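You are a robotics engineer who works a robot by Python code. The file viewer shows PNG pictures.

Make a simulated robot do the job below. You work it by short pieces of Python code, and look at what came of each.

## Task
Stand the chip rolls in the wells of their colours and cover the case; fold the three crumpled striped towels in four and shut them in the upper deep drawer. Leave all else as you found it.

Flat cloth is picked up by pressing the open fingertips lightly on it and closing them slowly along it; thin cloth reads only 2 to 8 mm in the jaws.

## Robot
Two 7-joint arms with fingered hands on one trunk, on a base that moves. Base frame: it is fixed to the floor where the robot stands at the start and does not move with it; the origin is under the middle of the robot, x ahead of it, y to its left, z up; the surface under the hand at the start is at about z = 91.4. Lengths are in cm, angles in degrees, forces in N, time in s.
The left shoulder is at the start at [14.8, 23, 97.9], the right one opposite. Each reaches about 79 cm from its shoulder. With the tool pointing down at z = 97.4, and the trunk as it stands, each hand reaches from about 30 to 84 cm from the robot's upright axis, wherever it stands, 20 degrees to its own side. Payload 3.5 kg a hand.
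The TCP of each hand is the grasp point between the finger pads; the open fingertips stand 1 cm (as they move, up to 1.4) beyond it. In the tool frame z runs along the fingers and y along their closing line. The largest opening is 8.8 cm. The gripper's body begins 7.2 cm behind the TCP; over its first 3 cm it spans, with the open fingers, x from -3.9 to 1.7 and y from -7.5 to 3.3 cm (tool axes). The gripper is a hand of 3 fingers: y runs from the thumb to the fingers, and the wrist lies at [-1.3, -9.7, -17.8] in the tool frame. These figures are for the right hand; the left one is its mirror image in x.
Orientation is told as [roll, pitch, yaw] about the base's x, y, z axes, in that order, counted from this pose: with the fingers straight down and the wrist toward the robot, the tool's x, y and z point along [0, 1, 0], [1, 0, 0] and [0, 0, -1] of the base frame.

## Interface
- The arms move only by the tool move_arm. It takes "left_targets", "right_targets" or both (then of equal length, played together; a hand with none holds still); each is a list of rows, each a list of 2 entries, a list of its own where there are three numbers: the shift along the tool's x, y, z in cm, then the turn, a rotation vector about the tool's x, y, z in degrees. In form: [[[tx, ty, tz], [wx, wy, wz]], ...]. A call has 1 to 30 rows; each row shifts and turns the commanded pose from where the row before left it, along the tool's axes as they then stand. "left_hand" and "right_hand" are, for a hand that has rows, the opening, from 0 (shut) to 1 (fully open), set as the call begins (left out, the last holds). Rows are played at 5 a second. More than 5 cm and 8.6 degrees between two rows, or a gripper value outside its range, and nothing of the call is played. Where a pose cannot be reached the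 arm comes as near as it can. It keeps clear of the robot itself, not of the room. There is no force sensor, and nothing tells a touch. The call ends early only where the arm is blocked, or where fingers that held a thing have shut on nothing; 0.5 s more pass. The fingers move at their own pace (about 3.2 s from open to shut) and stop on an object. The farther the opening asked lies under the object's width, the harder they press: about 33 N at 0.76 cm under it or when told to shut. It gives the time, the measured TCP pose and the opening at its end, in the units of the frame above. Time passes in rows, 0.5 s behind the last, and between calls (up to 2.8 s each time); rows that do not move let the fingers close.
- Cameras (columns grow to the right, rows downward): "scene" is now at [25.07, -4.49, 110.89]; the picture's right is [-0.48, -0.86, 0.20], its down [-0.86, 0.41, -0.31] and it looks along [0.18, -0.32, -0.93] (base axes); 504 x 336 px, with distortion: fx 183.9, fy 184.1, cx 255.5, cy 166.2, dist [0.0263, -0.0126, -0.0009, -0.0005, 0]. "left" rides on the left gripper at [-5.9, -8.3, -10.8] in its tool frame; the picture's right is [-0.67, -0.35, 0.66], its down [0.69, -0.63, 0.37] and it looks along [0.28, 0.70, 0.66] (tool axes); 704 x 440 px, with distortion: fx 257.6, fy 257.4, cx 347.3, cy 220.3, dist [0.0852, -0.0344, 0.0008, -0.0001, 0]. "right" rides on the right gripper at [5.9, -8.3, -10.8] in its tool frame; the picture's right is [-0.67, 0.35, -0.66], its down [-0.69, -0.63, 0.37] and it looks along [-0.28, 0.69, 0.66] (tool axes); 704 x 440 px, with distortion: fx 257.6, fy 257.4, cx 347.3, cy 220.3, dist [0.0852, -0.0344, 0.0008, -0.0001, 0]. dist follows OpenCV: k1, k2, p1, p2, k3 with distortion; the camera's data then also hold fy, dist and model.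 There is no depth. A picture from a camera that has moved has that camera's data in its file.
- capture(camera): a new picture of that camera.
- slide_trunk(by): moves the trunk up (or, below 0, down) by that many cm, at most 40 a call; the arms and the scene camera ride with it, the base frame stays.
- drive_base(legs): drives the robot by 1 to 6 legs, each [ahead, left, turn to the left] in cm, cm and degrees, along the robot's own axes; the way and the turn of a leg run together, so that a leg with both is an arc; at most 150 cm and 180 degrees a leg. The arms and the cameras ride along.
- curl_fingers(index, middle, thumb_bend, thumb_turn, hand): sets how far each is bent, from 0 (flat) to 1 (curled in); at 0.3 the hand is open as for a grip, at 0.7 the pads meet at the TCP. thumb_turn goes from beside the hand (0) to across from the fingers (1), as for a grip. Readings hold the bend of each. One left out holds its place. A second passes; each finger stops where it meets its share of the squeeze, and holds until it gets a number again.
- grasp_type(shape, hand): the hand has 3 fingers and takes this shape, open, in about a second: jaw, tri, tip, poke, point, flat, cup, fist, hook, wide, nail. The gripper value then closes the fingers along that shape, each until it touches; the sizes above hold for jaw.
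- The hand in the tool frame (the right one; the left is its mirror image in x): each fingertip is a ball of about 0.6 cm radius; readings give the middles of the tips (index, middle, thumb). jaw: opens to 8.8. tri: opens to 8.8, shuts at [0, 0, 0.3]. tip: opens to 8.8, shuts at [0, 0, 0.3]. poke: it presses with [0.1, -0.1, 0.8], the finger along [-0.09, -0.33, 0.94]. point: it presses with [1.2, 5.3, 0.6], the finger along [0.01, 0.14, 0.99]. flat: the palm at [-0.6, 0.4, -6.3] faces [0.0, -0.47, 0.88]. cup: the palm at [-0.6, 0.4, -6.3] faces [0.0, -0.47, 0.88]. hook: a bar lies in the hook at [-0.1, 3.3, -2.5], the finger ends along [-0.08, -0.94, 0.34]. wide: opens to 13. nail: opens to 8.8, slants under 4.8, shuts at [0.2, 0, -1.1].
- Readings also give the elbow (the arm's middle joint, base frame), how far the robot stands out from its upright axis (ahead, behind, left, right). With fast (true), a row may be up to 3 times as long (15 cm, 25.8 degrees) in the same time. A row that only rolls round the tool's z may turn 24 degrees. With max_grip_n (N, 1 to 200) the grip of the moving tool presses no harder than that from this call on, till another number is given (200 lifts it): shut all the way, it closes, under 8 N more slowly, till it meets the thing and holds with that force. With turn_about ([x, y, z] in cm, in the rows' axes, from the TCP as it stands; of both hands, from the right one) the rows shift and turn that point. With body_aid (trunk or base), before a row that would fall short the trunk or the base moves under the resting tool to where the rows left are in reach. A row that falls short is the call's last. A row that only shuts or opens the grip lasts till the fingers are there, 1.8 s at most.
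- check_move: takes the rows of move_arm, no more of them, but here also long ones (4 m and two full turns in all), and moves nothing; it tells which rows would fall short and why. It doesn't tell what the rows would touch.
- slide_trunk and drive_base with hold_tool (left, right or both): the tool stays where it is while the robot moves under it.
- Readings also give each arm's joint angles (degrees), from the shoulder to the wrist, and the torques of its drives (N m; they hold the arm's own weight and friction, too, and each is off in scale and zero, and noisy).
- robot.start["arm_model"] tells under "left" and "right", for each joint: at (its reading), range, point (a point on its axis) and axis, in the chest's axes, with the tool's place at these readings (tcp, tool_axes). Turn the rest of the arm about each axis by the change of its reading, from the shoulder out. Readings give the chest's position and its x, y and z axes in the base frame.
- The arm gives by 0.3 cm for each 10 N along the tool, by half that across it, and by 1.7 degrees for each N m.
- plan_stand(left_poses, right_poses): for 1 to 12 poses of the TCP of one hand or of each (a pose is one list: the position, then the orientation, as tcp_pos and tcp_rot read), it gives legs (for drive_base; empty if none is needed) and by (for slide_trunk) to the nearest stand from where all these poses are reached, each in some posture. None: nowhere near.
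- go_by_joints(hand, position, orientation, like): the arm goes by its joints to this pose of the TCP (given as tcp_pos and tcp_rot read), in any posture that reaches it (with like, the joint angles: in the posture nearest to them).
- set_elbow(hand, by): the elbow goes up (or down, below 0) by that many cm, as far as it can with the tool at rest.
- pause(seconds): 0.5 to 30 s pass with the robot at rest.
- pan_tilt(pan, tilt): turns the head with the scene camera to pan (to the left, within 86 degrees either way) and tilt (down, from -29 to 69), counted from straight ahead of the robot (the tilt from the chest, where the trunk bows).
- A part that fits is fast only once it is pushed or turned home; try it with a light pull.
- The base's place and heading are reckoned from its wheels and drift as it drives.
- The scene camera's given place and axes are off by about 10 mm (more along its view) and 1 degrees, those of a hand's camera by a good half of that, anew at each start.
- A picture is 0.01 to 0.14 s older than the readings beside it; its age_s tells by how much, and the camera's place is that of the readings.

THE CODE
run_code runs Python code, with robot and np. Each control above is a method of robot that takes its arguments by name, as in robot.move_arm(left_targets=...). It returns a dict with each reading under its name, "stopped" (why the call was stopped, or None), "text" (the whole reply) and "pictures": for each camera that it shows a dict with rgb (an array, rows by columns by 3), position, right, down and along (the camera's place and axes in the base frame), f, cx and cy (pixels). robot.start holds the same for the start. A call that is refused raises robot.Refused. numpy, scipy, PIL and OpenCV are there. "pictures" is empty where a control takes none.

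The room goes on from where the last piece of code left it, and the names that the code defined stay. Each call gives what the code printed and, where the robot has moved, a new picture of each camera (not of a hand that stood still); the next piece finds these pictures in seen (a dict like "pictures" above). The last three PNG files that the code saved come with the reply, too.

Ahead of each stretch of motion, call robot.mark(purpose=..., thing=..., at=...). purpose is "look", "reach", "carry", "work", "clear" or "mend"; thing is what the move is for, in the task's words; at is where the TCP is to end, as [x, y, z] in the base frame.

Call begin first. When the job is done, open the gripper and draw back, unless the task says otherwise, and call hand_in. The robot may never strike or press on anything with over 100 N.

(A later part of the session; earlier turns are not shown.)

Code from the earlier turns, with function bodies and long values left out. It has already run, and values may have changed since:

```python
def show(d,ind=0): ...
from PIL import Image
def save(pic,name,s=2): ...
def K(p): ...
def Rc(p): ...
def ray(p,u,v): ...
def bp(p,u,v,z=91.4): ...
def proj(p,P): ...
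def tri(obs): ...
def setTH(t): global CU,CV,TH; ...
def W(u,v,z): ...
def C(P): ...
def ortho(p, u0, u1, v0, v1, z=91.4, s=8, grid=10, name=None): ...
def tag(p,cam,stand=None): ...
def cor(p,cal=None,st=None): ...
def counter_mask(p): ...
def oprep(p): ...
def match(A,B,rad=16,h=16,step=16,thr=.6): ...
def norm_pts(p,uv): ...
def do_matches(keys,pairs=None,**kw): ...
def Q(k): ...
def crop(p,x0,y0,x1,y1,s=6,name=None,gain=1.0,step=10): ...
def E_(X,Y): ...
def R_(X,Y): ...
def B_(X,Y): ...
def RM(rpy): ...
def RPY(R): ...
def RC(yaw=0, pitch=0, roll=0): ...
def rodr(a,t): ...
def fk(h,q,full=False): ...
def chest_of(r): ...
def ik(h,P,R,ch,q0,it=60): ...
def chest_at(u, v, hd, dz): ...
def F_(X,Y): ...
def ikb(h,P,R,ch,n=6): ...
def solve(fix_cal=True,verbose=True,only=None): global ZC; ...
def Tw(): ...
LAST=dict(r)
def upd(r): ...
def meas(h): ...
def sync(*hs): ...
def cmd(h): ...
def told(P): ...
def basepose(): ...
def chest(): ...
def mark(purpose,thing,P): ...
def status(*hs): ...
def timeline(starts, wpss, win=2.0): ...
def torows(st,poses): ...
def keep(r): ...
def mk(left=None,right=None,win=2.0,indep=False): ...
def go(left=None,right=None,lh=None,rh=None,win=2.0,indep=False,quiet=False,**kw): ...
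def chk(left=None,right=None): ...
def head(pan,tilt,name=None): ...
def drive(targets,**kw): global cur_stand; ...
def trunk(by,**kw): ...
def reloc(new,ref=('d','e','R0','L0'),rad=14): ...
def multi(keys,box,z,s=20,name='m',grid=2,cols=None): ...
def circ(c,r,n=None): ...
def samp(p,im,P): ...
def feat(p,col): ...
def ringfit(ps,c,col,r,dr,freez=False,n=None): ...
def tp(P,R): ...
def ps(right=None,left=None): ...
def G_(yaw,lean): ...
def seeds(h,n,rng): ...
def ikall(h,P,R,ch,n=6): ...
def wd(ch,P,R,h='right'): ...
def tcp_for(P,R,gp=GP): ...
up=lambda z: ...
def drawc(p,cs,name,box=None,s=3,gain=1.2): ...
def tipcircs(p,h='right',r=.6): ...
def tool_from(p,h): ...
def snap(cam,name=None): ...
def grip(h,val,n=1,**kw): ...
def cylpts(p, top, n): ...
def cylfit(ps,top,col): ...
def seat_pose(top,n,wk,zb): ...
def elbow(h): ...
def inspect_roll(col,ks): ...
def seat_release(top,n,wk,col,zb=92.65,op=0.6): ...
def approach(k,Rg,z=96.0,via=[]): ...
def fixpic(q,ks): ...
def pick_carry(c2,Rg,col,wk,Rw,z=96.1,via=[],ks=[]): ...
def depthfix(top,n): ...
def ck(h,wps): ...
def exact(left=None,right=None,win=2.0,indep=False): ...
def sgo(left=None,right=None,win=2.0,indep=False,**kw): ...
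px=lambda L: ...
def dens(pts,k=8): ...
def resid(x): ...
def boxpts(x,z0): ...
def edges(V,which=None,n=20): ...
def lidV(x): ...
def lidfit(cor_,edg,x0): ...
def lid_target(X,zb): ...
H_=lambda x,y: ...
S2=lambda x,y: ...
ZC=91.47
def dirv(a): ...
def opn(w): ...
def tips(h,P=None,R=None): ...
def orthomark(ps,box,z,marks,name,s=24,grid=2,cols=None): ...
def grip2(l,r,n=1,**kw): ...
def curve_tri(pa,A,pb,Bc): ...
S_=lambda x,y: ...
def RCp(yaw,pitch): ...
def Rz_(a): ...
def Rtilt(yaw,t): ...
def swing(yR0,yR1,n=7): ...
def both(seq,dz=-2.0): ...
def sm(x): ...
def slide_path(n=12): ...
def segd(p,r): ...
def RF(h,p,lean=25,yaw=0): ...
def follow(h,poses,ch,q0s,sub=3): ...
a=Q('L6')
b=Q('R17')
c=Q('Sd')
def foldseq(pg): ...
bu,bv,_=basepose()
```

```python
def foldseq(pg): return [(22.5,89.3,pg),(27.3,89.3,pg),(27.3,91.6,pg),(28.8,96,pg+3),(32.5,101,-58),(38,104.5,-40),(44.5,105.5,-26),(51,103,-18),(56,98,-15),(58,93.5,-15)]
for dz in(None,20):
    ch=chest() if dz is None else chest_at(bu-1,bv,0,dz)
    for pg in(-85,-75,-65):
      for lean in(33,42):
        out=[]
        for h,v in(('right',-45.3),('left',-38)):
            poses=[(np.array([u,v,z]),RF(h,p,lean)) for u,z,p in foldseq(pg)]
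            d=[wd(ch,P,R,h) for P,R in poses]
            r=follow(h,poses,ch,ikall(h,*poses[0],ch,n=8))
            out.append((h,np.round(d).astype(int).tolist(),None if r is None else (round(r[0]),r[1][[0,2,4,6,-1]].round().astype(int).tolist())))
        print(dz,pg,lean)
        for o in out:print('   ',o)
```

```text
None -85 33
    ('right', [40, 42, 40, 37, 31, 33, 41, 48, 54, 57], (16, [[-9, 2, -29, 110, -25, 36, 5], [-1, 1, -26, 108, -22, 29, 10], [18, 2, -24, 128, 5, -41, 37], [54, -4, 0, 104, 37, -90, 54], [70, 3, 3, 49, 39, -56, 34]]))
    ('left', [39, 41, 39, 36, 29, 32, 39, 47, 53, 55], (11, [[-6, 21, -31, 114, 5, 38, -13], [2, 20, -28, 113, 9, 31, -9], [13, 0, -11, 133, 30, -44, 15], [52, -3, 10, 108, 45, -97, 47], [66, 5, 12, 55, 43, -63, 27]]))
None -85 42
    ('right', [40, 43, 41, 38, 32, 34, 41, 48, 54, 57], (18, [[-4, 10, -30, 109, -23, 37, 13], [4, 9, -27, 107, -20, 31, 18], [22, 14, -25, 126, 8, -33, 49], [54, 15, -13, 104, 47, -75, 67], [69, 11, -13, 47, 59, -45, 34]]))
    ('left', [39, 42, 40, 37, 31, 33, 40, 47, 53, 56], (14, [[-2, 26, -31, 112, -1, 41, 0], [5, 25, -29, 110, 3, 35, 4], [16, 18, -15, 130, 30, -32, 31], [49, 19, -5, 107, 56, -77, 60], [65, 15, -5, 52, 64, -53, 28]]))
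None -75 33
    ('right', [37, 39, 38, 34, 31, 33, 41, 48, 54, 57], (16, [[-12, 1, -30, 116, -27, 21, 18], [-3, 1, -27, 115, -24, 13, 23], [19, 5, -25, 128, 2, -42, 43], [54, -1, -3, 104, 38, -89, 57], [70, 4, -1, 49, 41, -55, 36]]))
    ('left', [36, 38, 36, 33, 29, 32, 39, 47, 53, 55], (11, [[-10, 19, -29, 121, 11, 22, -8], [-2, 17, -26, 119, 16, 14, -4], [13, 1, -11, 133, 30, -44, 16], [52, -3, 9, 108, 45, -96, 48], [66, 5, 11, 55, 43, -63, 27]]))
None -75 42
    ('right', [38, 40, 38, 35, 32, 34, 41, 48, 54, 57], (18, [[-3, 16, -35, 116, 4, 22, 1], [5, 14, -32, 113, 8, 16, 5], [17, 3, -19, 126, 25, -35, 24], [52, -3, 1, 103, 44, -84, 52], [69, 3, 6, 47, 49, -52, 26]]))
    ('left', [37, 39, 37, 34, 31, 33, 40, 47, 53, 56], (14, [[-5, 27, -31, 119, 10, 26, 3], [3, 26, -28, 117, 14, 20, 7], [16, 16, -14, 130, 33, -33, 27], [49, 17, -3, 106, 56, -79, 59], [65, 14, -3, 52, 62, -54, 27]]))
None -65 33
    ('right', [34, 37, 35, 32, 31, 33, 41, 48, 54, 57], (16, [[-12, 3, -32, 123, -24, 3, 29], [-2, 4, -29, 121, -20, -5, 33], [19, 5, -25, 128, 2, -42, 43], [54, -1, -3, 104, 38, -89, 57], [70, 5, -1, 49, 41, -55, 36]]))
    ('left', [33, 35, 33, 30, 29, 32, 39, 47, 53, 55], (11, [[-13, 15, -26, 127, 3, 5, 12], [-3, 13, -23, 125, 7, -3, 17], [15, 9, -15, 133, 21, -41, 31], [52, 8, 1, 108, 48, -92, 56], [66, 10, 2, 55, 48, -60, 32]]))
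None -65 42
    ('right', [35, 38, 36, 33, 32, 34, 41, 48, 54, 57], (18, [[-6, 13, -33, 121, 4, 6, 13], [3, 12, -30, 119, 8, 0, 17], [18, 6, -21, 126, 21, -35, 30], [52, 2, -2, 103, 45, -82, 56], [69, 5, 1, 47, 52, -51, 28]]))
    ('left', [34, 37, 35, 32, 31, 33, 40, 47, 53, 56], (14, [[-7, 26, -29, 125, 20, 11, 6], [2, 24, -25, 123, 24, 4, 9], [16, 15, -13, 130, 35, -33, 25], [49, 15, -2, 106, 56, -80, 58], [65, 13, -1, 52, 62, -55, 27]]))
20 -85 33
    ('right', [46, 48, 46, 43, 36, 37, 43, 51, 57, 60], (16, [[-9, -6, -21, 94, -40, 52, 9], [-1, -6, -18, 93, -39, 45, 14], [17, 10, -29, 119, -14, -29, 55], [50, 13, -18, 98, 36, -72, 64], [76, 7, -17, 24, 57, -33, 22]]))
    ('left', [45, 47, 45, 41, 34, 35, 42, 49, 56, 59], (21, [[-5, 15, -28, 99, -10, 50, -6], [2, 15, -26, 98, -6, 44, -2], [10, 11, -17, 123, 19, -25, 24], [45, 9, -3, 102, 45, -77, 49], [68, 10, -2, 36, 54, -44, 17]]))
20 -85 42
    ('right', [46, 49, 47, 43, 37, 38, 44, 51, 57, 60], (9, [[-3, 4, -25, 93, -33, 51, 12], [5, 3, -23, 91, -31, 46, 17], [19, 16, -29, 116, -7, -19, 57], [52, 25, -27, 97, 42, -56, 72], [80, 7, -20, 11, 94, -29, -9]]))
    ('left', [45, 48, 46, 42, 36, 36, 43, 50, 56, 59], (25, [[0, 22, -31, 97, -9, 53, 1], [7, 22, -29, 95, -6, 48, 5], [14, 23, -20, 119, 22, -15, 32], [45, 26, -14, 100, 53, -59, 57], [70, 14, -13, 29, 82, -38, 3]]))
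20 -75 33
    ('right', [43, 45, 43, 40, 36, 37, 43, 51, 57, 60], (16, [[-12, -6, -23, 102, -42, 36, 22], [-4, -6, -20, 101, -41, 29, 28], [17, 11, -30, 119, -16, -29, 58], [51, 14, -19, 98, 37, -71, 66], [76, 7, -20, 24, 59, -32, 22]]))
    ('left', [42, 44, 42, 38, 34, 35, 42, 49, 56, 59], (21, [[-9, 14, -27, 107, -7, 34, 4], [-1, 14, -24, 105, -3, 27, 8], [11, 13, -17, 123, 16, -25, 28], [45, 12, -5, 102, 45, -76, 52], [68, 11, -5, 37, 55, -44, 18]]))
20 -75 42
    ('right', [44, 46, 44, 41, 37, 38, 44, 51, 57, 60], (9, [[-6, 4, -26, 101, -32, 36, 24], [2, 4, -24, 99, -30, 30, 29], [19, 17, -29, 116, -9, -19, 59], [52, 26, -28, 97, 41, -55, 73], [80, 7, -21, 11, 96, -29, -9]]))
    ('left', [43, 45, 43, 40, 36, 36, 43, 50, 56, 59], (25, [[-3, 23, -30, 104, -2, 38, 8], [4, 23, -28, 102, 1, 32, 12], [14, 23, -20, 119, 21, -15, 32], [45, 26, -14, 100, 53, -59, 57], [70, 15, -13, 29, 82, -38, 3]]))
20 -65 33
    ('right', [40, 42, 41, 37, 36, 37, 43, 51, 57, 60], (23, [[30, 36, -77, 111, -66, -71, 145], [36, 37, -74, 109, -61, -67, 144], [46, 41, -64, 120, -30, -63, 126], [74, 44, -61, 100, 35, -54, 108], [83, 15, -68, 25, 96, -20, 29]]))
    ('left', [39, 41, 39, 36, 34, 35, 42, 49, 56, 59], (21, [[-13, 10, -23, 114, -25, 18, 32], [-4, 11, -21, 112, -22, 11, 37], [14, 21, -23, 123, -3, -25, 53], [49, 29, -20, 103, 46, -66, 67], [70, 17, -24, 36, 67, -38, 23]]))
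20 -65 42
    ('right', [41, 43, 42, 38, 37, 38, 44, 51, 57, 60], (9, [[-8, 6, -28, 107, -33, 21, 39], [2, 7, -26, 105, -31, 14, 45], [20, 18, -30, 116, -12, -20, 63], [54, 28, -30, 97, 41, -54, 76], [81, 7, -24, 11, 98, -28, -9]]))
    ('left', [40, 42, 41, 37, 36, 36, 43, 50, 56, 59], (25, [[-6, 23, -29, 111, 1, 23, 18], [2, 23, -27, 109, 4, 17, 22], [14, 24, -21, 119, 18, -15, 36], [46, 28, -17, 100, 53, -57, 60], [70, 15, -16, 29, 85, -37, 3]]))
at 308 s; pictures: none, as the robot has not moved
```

```python
LEAN=36;VL,VR=-37.9,-45.3
def wps(h,seq,v,lean=LEAN,step=2.5): return [(np.array([u,v,z]),RF(h,p,lean),step) for u,z,p in seq]
pg=-82
apL=[(np.array([24,-31,98.5]),RC(-15,-40,-18),3.5),(np.array([20.5,-35,92]),RF('left',-70,32),3.0)]
apR=[(np.array([17,-47,97.]),RC(3,-38,18),3.5),(np.array([20,-47,92.]),RF('right',-70,32),3.0)]
fs=foldseq(pg)
print(exact(apL+wps('left',fs[:1],VL),apR+wps('right',fs[:1],VR)))
print(exact(apL+wps('left',fs[:3],VL),apR+wps('right',fs[:3],VR)))
print(exact(apL+wps('left',fs,VL),apR+wps('right',fs,VR)))
hs,tl=mk(apL+wps('left',fs[:1],VL),apR+wps('right',fs[:1],VR))
print(robot.check_move(**{h+'_targets':torows(cmd(h),t) for h,t in zip(hs,tl)})['text'])
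```

```text
left hand would fall short: row 4, 5, 6, 7, 8, 9, 10 (row 4: joint 4 at its end (1 is at the shoulder); short by 0.5 cm and 2.0 degrees; another posture of the arm reaches the last pose; with body_aid the robot looks for a place from which the rows are in reac
right hand would fall short: row 2, 3, 4, 5, 6, 7, 8, 9, 10, 11, 12, 13 (row 2: joint 4, 7 at its end (1 is at the shoulder); short by 0.8 cm and 5.0 degrees; another posture of the arm reaches the last pose; with body_aid the robot looks for a place from whic
False
left hand would fall short: row 4, 5, 6, 7, 8, 9, 10 (row 4: joint 4 at its end (1 is at the shoulder); short by 0.6 cm and 2.0 degrees; another posture of the arm reaches the last pose; with body_aid the robot looks for a place from which the rows are in reac
right hand would fall short: row 2, 3, 4, 5, 6, 7, 8, 9, 10, 11, 12, 13 (row 2: joint 4, 7 at its end (1 is at the shoulder); short by 0.8 cm and 5.0 degrees; another posture of the arm reaches the last pose; with body_aid the robot looks for a place from whic
False
left hand would fall short: row 4, 5, 6, 7, 8, 9, 10, 11 (row 4: joint 4 at its end (1 is at the shoulder); short by 0.5 cm and 2.0 degrees; another posture of the arm reaches the last pose; with body_aid the robot looks for a place from which the rows are in 
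right hand would fall short: row 2, 3, 4, 5, 6, 7, 8, 9, 10, 11, 12, 13, 14, 15, 16, 17, 18, 19 (row 2: joint 4, 7 at its end (1 is at the shoulder); short by 0.8 cm and 5.0 degrees; another posture of the arm reaches the last pose; with body_aid the robot loo
False
left hand would fall short: row 4, 5, 6, 7, 8, 9, 10 (row 4: joint 4 at its end (1 is at the shoulder); short by 0.5 cm and 2.0 degrees; another posture of the arm reaches the last pose; with body_aid the robot looks for a place from which the rows are in reach)
right hand would fall short: row 2, 3, 4, 5, 6, 7, 8, 9, 10, 11, 12, 13 (row 2: joint 4, 7 at its end (1 is at the shoulder); short by 0.8 cm and 5.0 degrees; another posture of the arm reaches the last pose; with body_aid the robot looks for a place from which the rows are in reach)
left fingertips at the last pose, as now bent (base frame): [[34.2, -29.7, 93.6], [29.7, -27.8, 89.4], [32.9, -30.1, 85.0]]
right fingertips at the last pose, as now bent (base frame): [[36.2, -36.4, 93.5], [33.7, -40.3, 89.3], [35.1, -36.7, 84.9]]
at 308 s; pictures: scene
```

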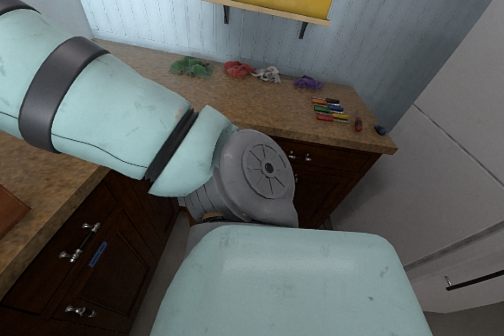

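```python
def wfk(h,q,ch=None):
    ch=ch or chest();T,RT,Ps,As=fk(h,np.array(q,float),True);return ch[0]+ch[1]@T,ch[1]@RT,ch[0]+np.array(Ps)@ch[1].T
def jsim(h,q1,n=10,q0=None):
    q0=np.array(LAST[h+'_joint angles']) if q0 is None else q0
    for s in np.linspace(0,1,n+1):
        P,R,Ps=wfk(h,q0*(1-s)+np.array(q1)*s);print(round(s,1),'tcp',np.round(P),'z',np.round(R[:,2],1),'elbow',np.round(Ps[3]),'wrist',np.round(Ps[6]))
ch=chest()
for h,v,q0 in(('right',-47,[-5,20,-35,112,-20,30,12]),('left',-35,[-5,25,-30,115,5,35,0])):
    q,er=ik(h,np.array([19.,v,90]),RF(h,pg,LEAN),ch,q0);print(h,np.round(q),er);jsim(h,q)
```

```text
right [-14.  10. -32. 118. -19.  32.   6.] 0.000327079634490692
0.0 tcp [ 13. -43. 100.] z [ 0.1  0.  -1. ] elbow [ 17. -66. 130.] wrist [  5. -45. 113.]
0.1 tcp [  8. -38.  97.] z [-0.2  0.1 -1. ] elbow [ 20. -67. 123.] wrist [  5. -43. 110.]
0.2 tcp [  4. -33.  97.] z [-0.4  0.3 -0.9] elbow [ 22. -68. 115.] wrist [  5. -42. 109.]
0.3 tcp [  2. -29.  99.] z [-0.5  0.4 -0.7] elbow [ 21. -69. 108.] wrist [  6. -41. 108.]
0.4 tcp [  3. -27. 102.] z [-0.6  0.6 -0.5] elbow [ 19. -71. 100.] wrist [  8. -40. 107.]
0.5 tcp [  7. -26. 105.] z [-0.5  0.8 -0.4] elbow [ 14. -72.  94.] wrist [ 10. -41. 106.]
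0.6 tcp [ 11. -28. 106.] z [-0.3  0.9 -0.2] elbow [  9. -73.  89.] wrist [ 12. -43. 104.]
0.7 tcp [ 16. -31. 104.] z [-0.   1.  -0.1] elbow [  2. -74.  85.] wrist [ 14. -45. 100.]
0.8 tcp [ 20. -36. 101.] z [ 0.3  1.  -0. ] elbow [ -6. -74.  83.] wrist [ 14. -49.  95.]
0.9 tcp [ 21. -42.  96.] z [ 0.6  0.8 -0.1] elbow [-13. -73.  82.] wrist [ 12. -52.  90.]
1.0 tcp [ 19. -47.  90.] z [ 0.8  0.6 -0.1] elbow [-21. -72.  84.] wrist [  8. -56.  85.]
left [-13.  27. -28. 122.   2.  37.  -4.] 0.004475474217411551
0.0 tcp [ 33. -30. 100.] z [ 0.2 -0.1 -1. ] elbow [  9.   3. 116.] wrist [ 27. -24. 112.]
0.1 tcp [ 32. -34.  97.] z [ 0.2 -0.2 -1. ] elbow [ 10.   3. 112.] wrist [ 26. -26. 108.]
0.2 tcp [ 31. -37.  94.] z [ 0.2 -0.4 -0.9] elbow [ 10.   2. 108.] wrist [ 26. -27. 104.]
0.3 tcp [ 29. -40.  93.] z [ 0.2 -0.5 -0.9] elbow [  9.   2. 103.] wrist [ 24. -28. 101.]
0.4 tcp [ 28. -42.  92.] z [ 0.2 -0.6 -0.8] elbow [ 7.  1. 99.] wrist [ 23. -29.  98.]
0.5 tcp [ 26. -43.  91.] z [ 0.3 -0.7 -0.6] elbow [ 4.  0. 95.] wrist [ 21. -29.  95.]
0.6 tcp [ 25. -43.  91.] z [ 0.3 -0.8 -0.5] elbow [-0. -1. 91.] wrist [ 19. -29.  93.]
0.7 tcp [ 24. -42.  91.] z [ 0.4 -0.8 -0.4] elbow [-5. -2. 89.] wrist [ 17. -29.  91.]
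0.8 tcp [ 23. -40.  91.] z [ 0.6 -0.8 -0.3] elbow [-10.  -4.  87.] wrist [ 14. -28.  89.]
0.9 tcp [ 21. -38.  91.] z [ 0.7 -0.7 -0.2] elbow [-15.  -6.  86.] wrist [ 11. -27.  87.]
1.0 tcp [ 19. -35.  90.] z [ 0.8 -0.6 -0.1] elbow [-20.  -8.  86.] wrist [  8. -26.  85.]
at 308 s; pictures: none, as the robot has not moved
```

```python
def toldR(R): return Tw()[0].T@R
def gbj(h,P,R,like=None):
    kw={} if like is None else dict(like=[float(x) for x in like])
    r=upd(robot.go_by_joints(hand=h,position=[float(x) for x in told(P)],orientation=[float(x) for x in RPY(toldR(R))],**kw));sync();print(r['stopped']);status(h);return r
print(told(meas('right')[0]),RPY(toldR(meas('right')[1])),LAST['right_tcp_pos'],LAST['right_tcp_rot'])
P=np.array([20.,-47.5,90]);R=RF('right',pg,LEAN)
q,er=ik('right',P,R,chest(),[-5,30,-50,115,-20,20,25]);print(np.round(q),er);jsim('right',q,n=5)
hs=head(0,35,'Sd')
mark('reach','dark striped towel, overhanging end',np.array([27.3,VR,89.3]))
r=gbj('right',P,R,like=q)
```

```text
[ 25.82 -37.77  99.56] [-0.26 -4.99 25.57] [np.float64(25.821453220712556), np.float64(-37.77340273616951), np.float64(99.55688415773241)] [np.float64(-0.2647577431814097), np.float64(-4.993385210823419), np.float64(25.56709455862541)]
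[-13.   9. -30. 117. -21.  32.  10.] 0.029275596500405305
0.0 tcp [ 13. -43. 100.] z [ 0.1  0.  -1. ] elbow [ 17. -66. 130.] wrist [  5. -45. 113.]
0.2 tcp [  4. -33.  97.] z [-0.4  0.3 -0.9] elbow [ 22. -68. 116.] wrist [  5. -42. 109.]
0.4 tcp [  4. -27. 103.] z [-0.6  0.6 -0.5] elbow [ 19. -71. 101.] wrist [  8. -40. 108.]
0.6 tcp [ 12. -28. 107.] z [-0.3  0.9 -0.2] elbow [  9. -73.  89.] wrist [ 13. -43. 104.]
0.8 tcp [ 21. -36. 101.] z [ 0.3  1.  -0. ] elbow [ -5. -74.  83.] wrist [ 15. -49.  96.]
1.0 tcp [ 20. -47.  90.] z [ 0.8  0.6 -0.1] elbow [-20. -72.  84.] wrist [  9. -56.  85.]
Traceback (most recent call last):
  File "code126", line 10, in <module>
    r=gbj('right',P,R,like=q)
  File "code126", line 4, in gbj
    r=upd(robot.go_by_joints(hand=h,position=[float(x) for x in told(P)],orientation=[float(x) for x in RPY(toldR(R))],**kw));sync();print(r['stopped']);status(h);return r
          ~~~~~~~~~~~~~~~~~~^^^^^^^^^^^^^^^^^^^^^^^^^^^^^^^^^^^^^^^^^^^^^^^^^^^^^^^^^^^^^^^^^^^^^^^^^^^^^^^^^^^^^^^^^^^^^^^^
Refused: it found no way there; nothing moved
at 310 s; pictures: scene
```

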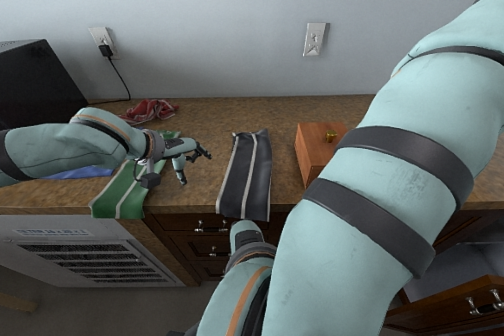

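```python
def tryp(L=None,R=None,**kw):
    hs,tl=mk(L,R,2.0,kw.get('indep',False));n=len(tl[0]);ix=np.unique(np.linspace(0,n-1,min(n,30)).round().astype(int))
    t=robot.check_move(**{h+'_targets':torows(cmd(h),[t_[i] for i in ix]) for h,t_ in zip(hs,tl)})['text']
    print(n,len(ix),' | '.join(l[:230] for l in t.split('\n') if 'fingertips at' not in l))
A=lambda *x:np.array(x,float)
apL=[(A(34,-29,102),RC(-10,-45,-25),3.5),(A(30,-30,100.5),RF('left',-80,LEAN),3.5),(A(22,-32,99),RF('left',-88,LEAN),3.5),(A(21,-36,92),RF('left',-85,LEAN),3.5),(A(22.5,VL,89.3),RF('left',pg,LEAN),2.5)]
apR=[(A(27,-45,103),RC(0,-15,30),3.5),(A(31,-46,103),RF('right',-55,LEAN),3.5),(A(24,-46,100),RF('right',-80,LEAN),3.5),(A(21,-46,93),RF('right',-85,LEAN),3.5),(A(22.5,VR,89.3),RF('right',pg,LEAN),2.5)]
tryp(L=apL);tryp(R=apR)
tryp(L=apL+wps('left',fs[1:],VL));tryp(R=apR+wps('right',fs[1:],VR))
tryp(apL,apR)
```

```text
19 19 every row is in reach
19 19 every row is in reach
39 30 every row is in reach
40 30 every row is in reach
20 20 every row is in reach
at 310 s; pictures: scene
```

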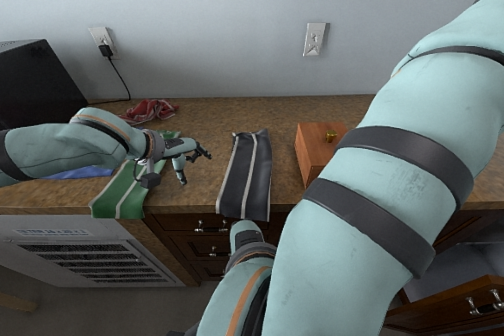

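```python
tryp(apL+wps('left',fs[1:],VL),apR+wps('right',fs[1:],VR))
sgo(left=apL,right=apR)
a=snap('left','Lc');b=snap('right','Rc');c=snap('scene','Sc')
print(np.round(tips('left'),2),np.round(tips('right'),2),elbow('left'),elbow('right'))
save(a,'m');save(b,'m2')
```

```text
41 30 every row is in reach
left P [ 22.46 -37.8   89.32] rpy [-36.3  -82.4    0.41] w 7.8 cmd-meas [ 0.04 -0.1  -0.02] q [-13   7 -19 116 -38  38  28]
right P [ 22.57 -45.18  89.25] rpy [ 38.4  -81.9   -2.49] w 7.73 cmd-meas [-0.07 -0.12  0.05] q [  57   38 -105  113  -53 -108  160]
[[ 23.39 -38.08  93.37]
 [ 19.67 -34.72  89.2 ]
 [ 22.07 -38.05  84.73]] [[ 23.41 -45.22  93.33]
 [ 19.87 -48.19  89.1 ]
 [ 22.29 -45.1   84.73]] [-20.11 -18.49  83.4 ] [ 12.67 -81.23  95.6 ]
at 315 s; pictures: scene, right, left, m.png, m2.png
```

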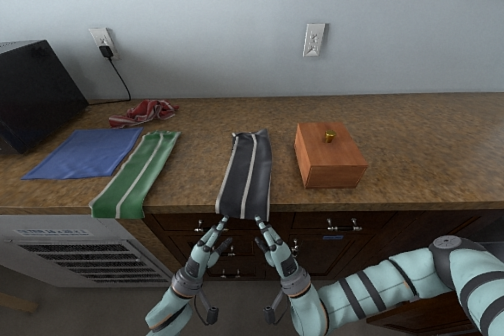

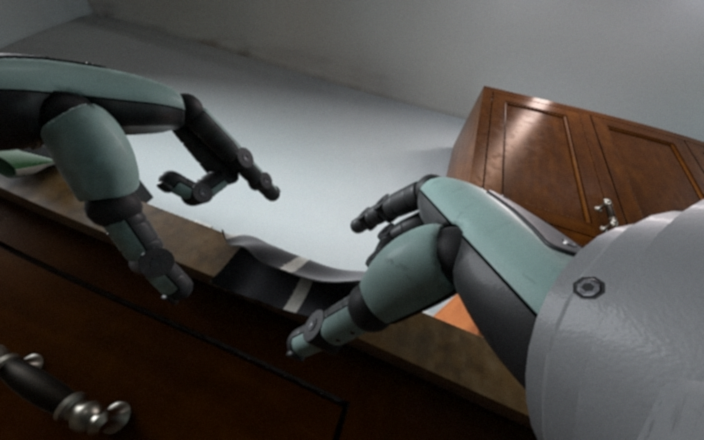

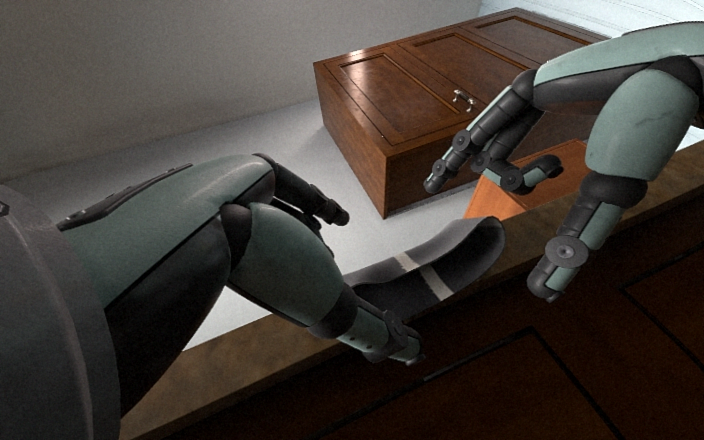

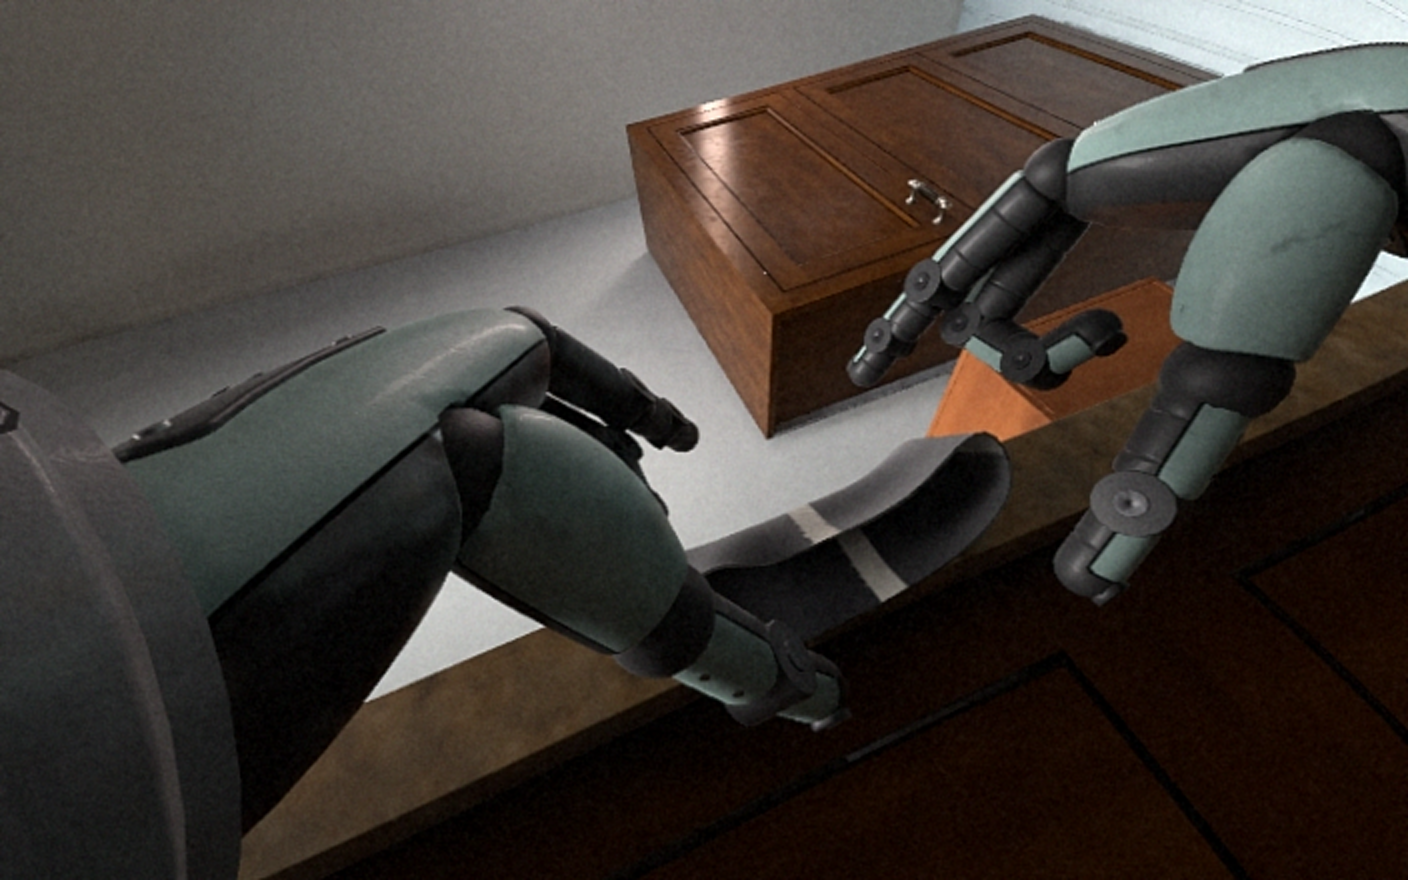

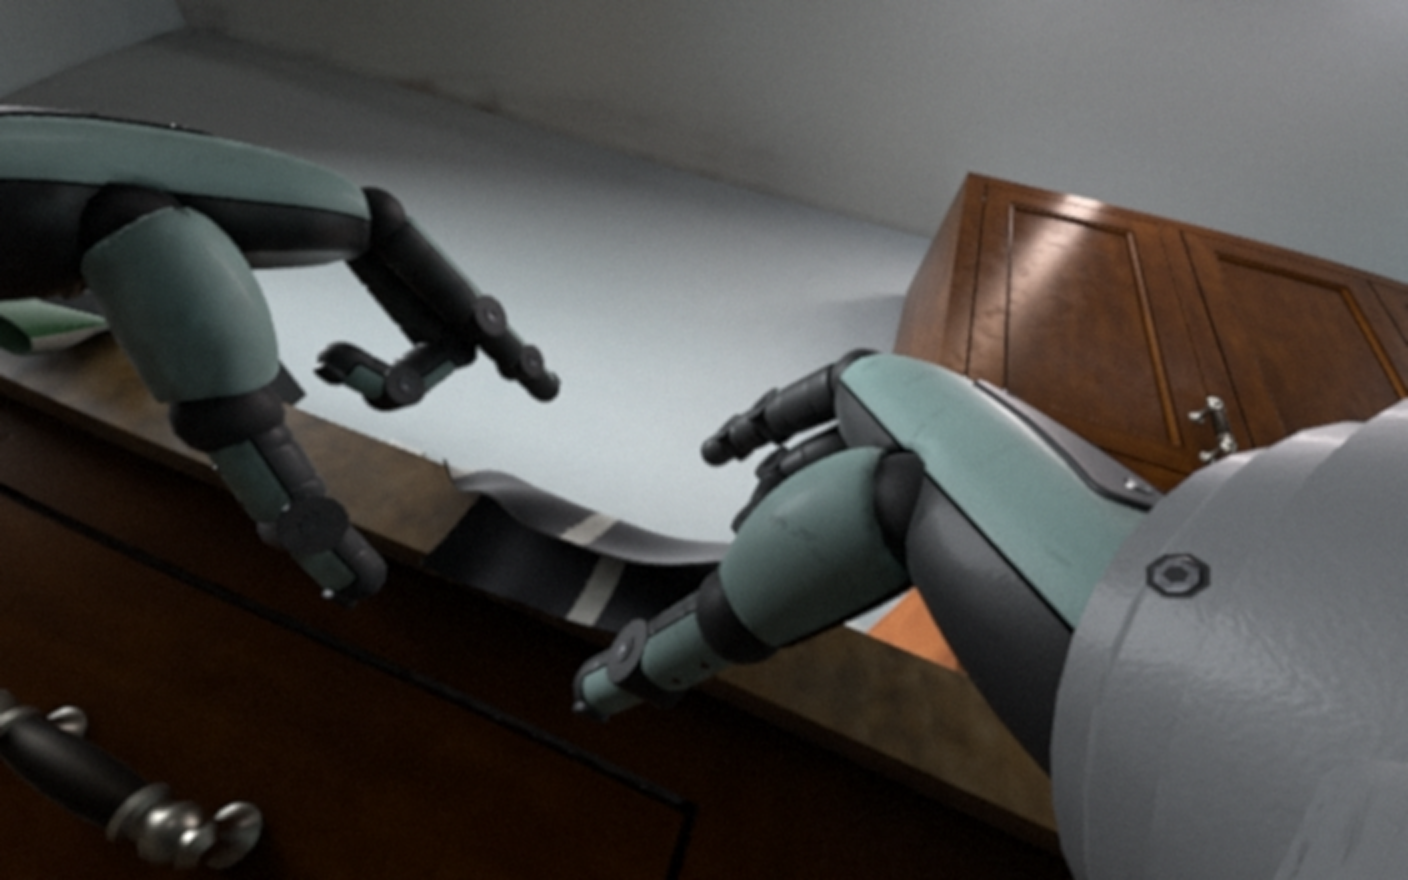

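```python
im=np.concatenate([crop(a,340,205,520,335,s=5,gain=2.2),crop(b,195,215,375,345,s=5,gain=2.2)],1);Image.fromarray(im).save('m.png')
for nm,o in [('low stripe',[(a,446.5,297),(b,290,311.5)]),('top stripe',[(a,410,269),(b,289,271)])]:
    X,e=tri(o);print(nm,X,np.round(e,2))
def onu(p,x,y,u): d=ray(p,x,y);o=np.array(p['position']);return np.round(o+d*(u-o[0])/d[0],2)
def onz(p,x,y,z): return np.round(bp(p,x,y,z),2)
print('top edge',onz(a,185,351,ZC),onz(a,600,173.5,ZC),onz(b,180,219,ZC),onz(b,440,320,ZC),onz(b,500,344,ZC))
print('low edge',onu(a,250,375,28.45),onu(a,520,261,28.45),onu(b,200,271,28.45),onu(b,450,384,28.45))
print([onu(b,211.5,284,u) for u in(27,27.5,28)])
```

```text
low stripe [ 27.15 -42.65  87.03] [0.04 0.04]
top stripe [ 26.48 -41.29  89.47] [0.04 0.04]
top edge [ 28.96 -24.98  91.47] [ 27.44 -60.62  91.47] [ 29.56 -28.47  91.47] [ 29.19 -53.46  91.47] [ 29.04 -57.93  91.47]
low edge [ 28.45 -29.18  88.04] [ 28.45 -49.65  87.69] [ 28.45 -34.3   87.53] [ 28.45 -54.42  87.24]
[array([ 27.  , -36.6 ,  86.64]), array([ 27.5 , -36.32,  86.75]), array([ 28.  , -36.04,  86.86])]
at 315 s; pictures: m.png
```

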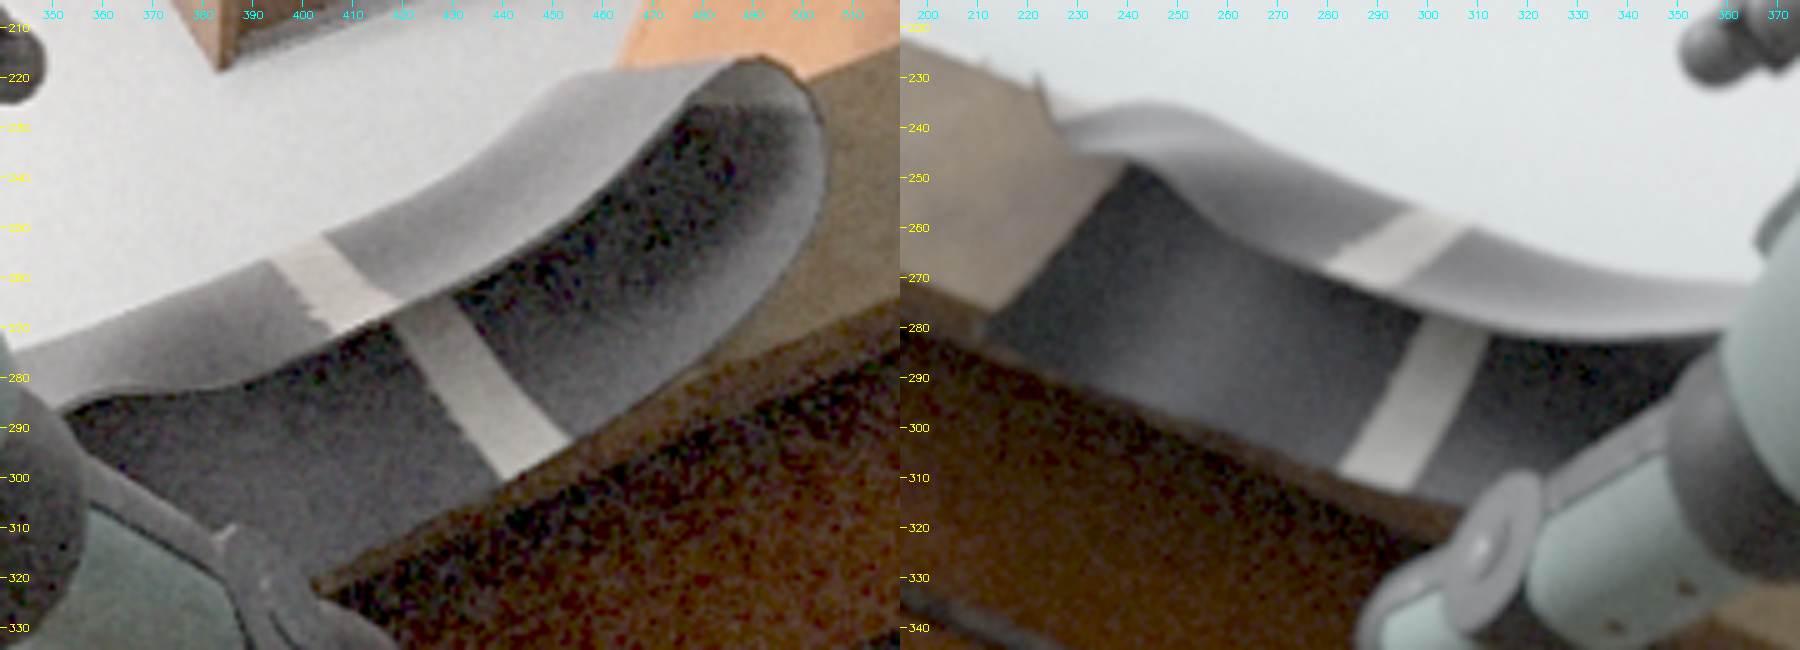

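```python
from scipy.ndimage import map_coordinates,gaussian_filter
def edgefit(p,vs,u,z,rad=7,sign=None):
    g=gaussian_filter(p['rgb'].astype(float).mean(2),.7);out=[]
    for v in vs:
        x=proj(p,A(u,v,z))[0];t=proj(p,A(u,v+1,z))[0]-x;n=A(-t[1],t[0]);n/=np.linalg.norm(n)
        if (proj(p,A(u,v,z+1))[0]-x)@n<0:n=-n
        s=np.arange(-rad,rad,.2);pr=map_coordinates(g,[x[1]+s*n[1],x[0]+s*n[0]],order=1);d=np.gradient(pr);k=np.argmax(np.abs(d) if sign is None else sign*d)
        out.append((x+s[k]*n,d[k]))
    return out
rows=[]
for p,vs,rad in((a,[-24,-25,-26,-27],7),(b,[-24,-25,-31,-32,-33,-52.5,-53],7),(c,[-20,-24,-28,-31,-52,-56,-60,-66],2.5)):
    for x,d in edgefit(p,vs,28.6,ZC,rad,1):
        r_=ray(p,*x);o=np.array(p['position']);n=A(-r_[2],r_[0]);n/=np.linalg.norm(n);rows.append((n,n@o[[0,2]]));print(np.round(x,1),round(d,1),np.round(bp(p,*x,ZC),2))
N=np.array([r[0] for r in rows]);y=np.array([r[1] for r in rows]);X=np.linalg.lstsq(N,y,rcond=None)[0];print(X,np.round(N@X-y,2))
```

```text
[168.1 360.3] 0.3 [ 29.28 -23.71  91.47]
[182.7 350.8] 5.7 [ 28.79 -24.92  91.47]
[198.2 344.3] 11.1 [ 28.8  -25.93  91.47]
[213.3 337.7] 12.0 [ 28.76 -26.95  91.47]
[136.  190.8] 1.8 [ 27.2  -25.2   91.47]
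[141.3 204.8] 2.0 [ 29.67 -24.13  91.47]
[199.2 223.3] 8.2 [ 28.91 -30.82  91.47]
[208.8 227.1] 7.7 [ 28.95 -31.8   91.47]
[218.6 230.8] 7.2 [ 28.95 -32.82  91.47]
[429.6 315.2] 8.6 [ 29.1  -52.59  91.47]
[435.9 317.8] 5.9 [ 29.1  -53.1   91.47]
[159.9 205.3] 4.0 [ 28.27 -20.13  91.47]
[175.4 204.3] 3.7 [ 28.51 -24.03  91.47]
[190.9 204.8] 5.0 [ 28.33 -28.07  91.47]
[202.5 204.2] 5.2 [ 28.45 -31.03  91.47]
[283.8 203.6] 5.2 [ 28.39 -51.98  91.47]
[299.5 203.3] 3.9 [ 28.45 -55.98  91.47]
[315.1 203.8] 1.8 [ 28.27 -59.93  91.47]
[338.8 202.6] 2.6 [ 28.57 -65.99  91.47]
[28.5  91.32] [ 0.17 -0.02 -0.02 -0.03 -0.7   0.31  0.02  0.04  0.04  0.1   0.1   0.11 -0.09  0.06 -0.04  0.01 -0.04  0.11 -0.14]
at 315 s; pictures: none, as the robot has not moved
```

```python
sgo(left=wps('left',[(27.4,89.4,pg)],VL,step=1.5),right=wps('right',[(27.4,89.4,pg)],VR,step=1.5))
a0=snap('left','Lb');b0=snap('right','Rb')
go(left=[(A(27.35,VL,91.8),RF('left',pg,LEAN),.3,10)],right=[(A(27.35,VR,91.8),RF('right',pg,LEAN),.3,10)],lh=0,rh=0,max_grip_n=10)
a1=snap('left');b1=snap('right')
grip2(0,0,max_grip_n=10)
a=snap('left','Lc');b=snap('right','Rc');c=snap('scene','Sc')
im=np.concatenate([np.concatenate([crop(x,300,150,620,380,s=2.4,gain=1.9),crop(y,130,130,450,360,s=2.4,gain=1.9)],1) for x,y in((a0,b0),(a1,b1),(a,b))],0);Image.fromarray(im).save('m.png')
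crop(c,195,170,300,260,s=9,gain=1.6,name='m2')
```

```text
left P [ 27.37 -37.84  89.43] rpy [-36.3  -81.9    0.31] w 7.8 cmd-meas [ 0.03 -0.06 -0.03] q [ -4   6 -16 110 -36  34  32]
right P [ 27.45 -45.19  89.36] rpy [ 38.4  -81.9   -2.49] w 7.73 cmd-meas [-0.05 -0.11  0.04] q [  61   38 -102  108  -51 -104  164]
left P [ 27.33 -37.87  91.77] rpy [-36.3  -81.9    0.31] w 0.43 cmd-meas [ 0.02 -0.03  0.03] q [ -4   8 -17 115 -35  29  35]
right P [ 27.44 -45.22  91.75] rpy [ 38.3  -81.8   -2.39] w 0.96 cmd-meas [-0.09 -0.08  0.05] q [  63   40 -101  112  -50 -102  161]
left w 0.43 [[0.02, 1.77, 0.36], [0.77, -0.1, -4.84], [-0.14, 0.52, 0.05]]
right w 0.96 [[0.13, 1.73, 0.27], [-0.72, -0.25, -4.88], [0.05, 0.43, 0.12]]
at 325 s; pictures: scene, right, left, m.png, m2.png
```

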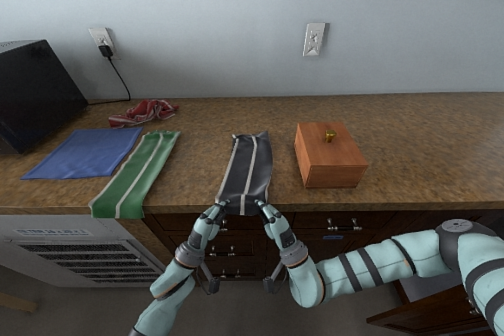

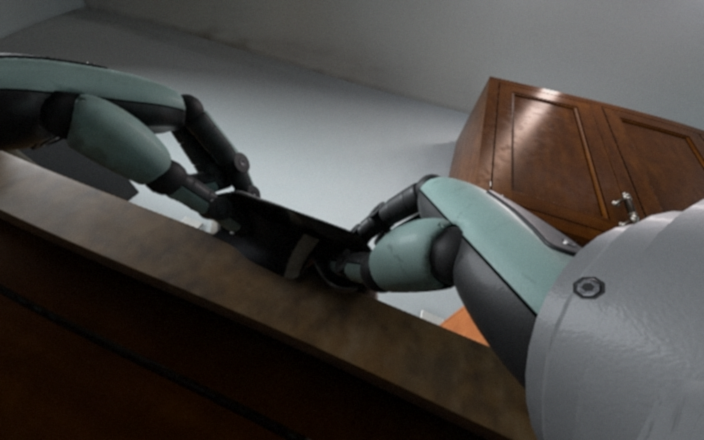

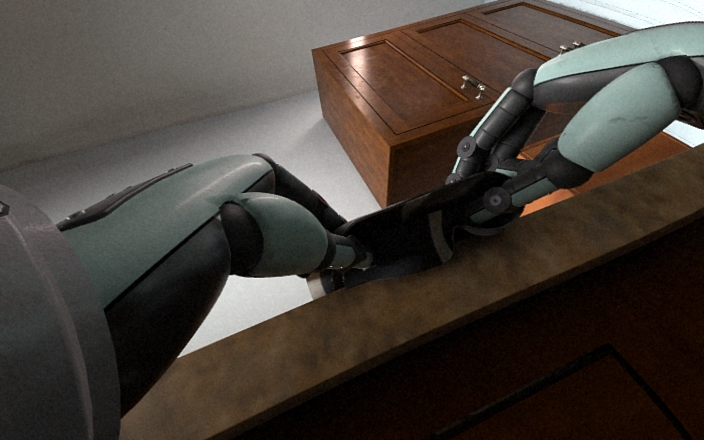

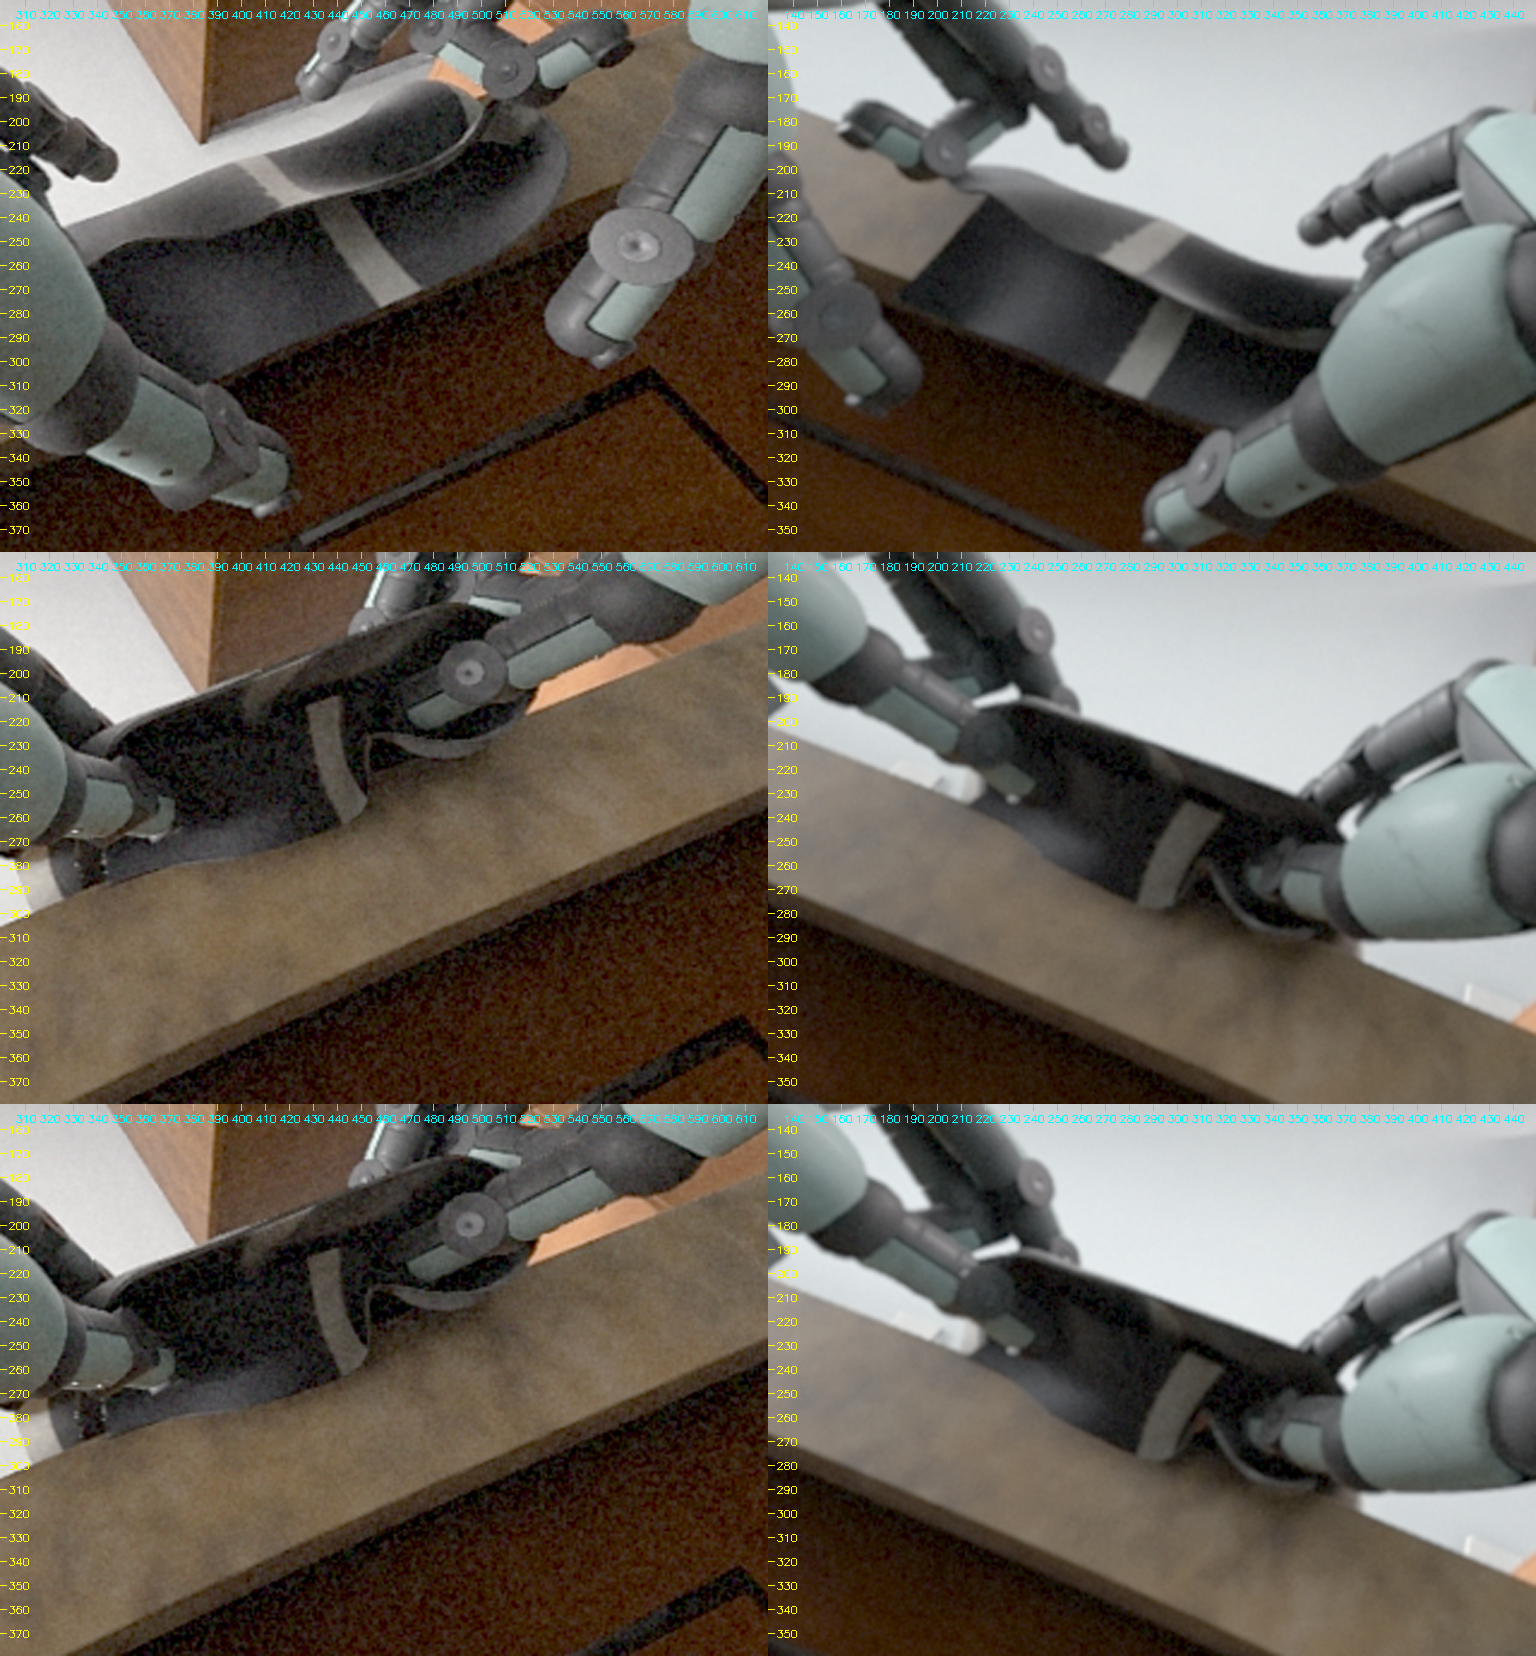

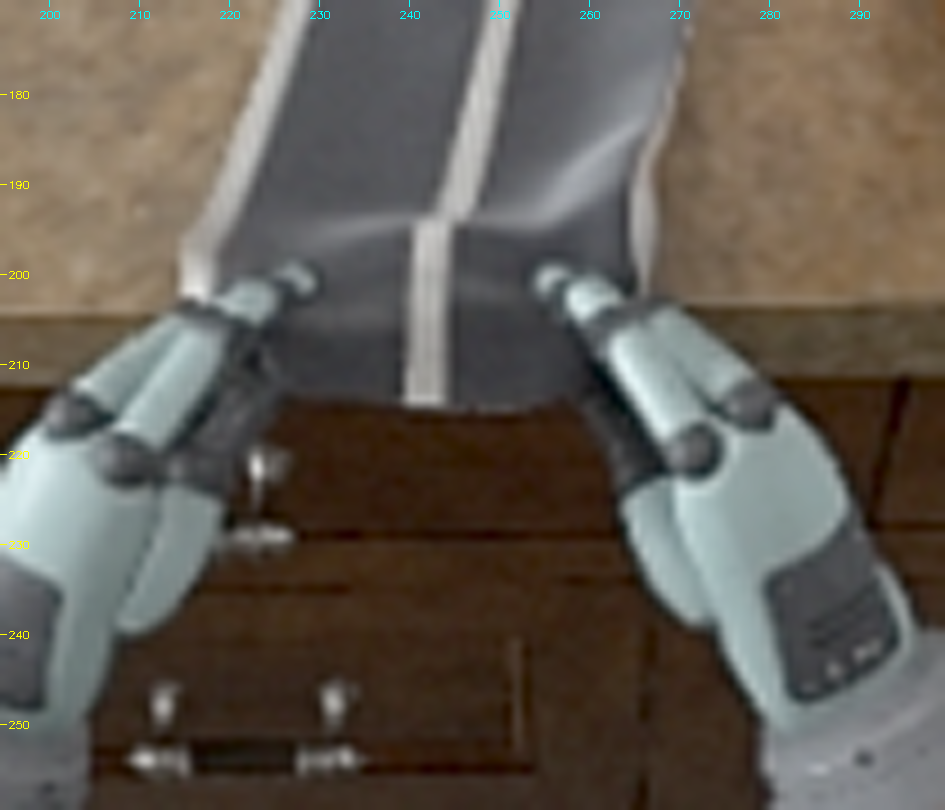

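```python
def avg(cam,n=8):
    ps=[snap(cam) for _ in range(n)];p=dict(ps[-1]);p['rgb']=np.mean([q['rgb'] for q in ps],0).astype(np.float32);return p
def cropf(p,x0,y0,x1,y1,s,lo=0,hi=110,name=None,g=.6):
    q=dict(p);q['rgb']=(255*np.clip((p['rgb']-lo)/(hi-lo),0,1)**g).astype(np.uint8);return crop(q,x0,y0,x1,y1,s=s,name=name)
a=avg('left');b=avg('right')
cropf(a,295,155,540,310,6,name='m');cropf(b,185,175,395,305,7,name='m2')
for h in('left','right'):
    T=tips(h);print(h,np.round(T[[0,2]],2),proj(a,T[2]),proj(b,T[2]))
```

```text
left [[ 27.9  -38.08  93.29]
 [ 27.38 -38.02  92.1 ]] [[363.33 256.16]] [[238.76 223.76]]
right [[ 27.89 -45.11  93.26]
 [ 27.64 -45.25  91.98]] [[474.67 216.77]] [[340.95 266.61]]
at 325 s; pictures: m.png, m2.png
```

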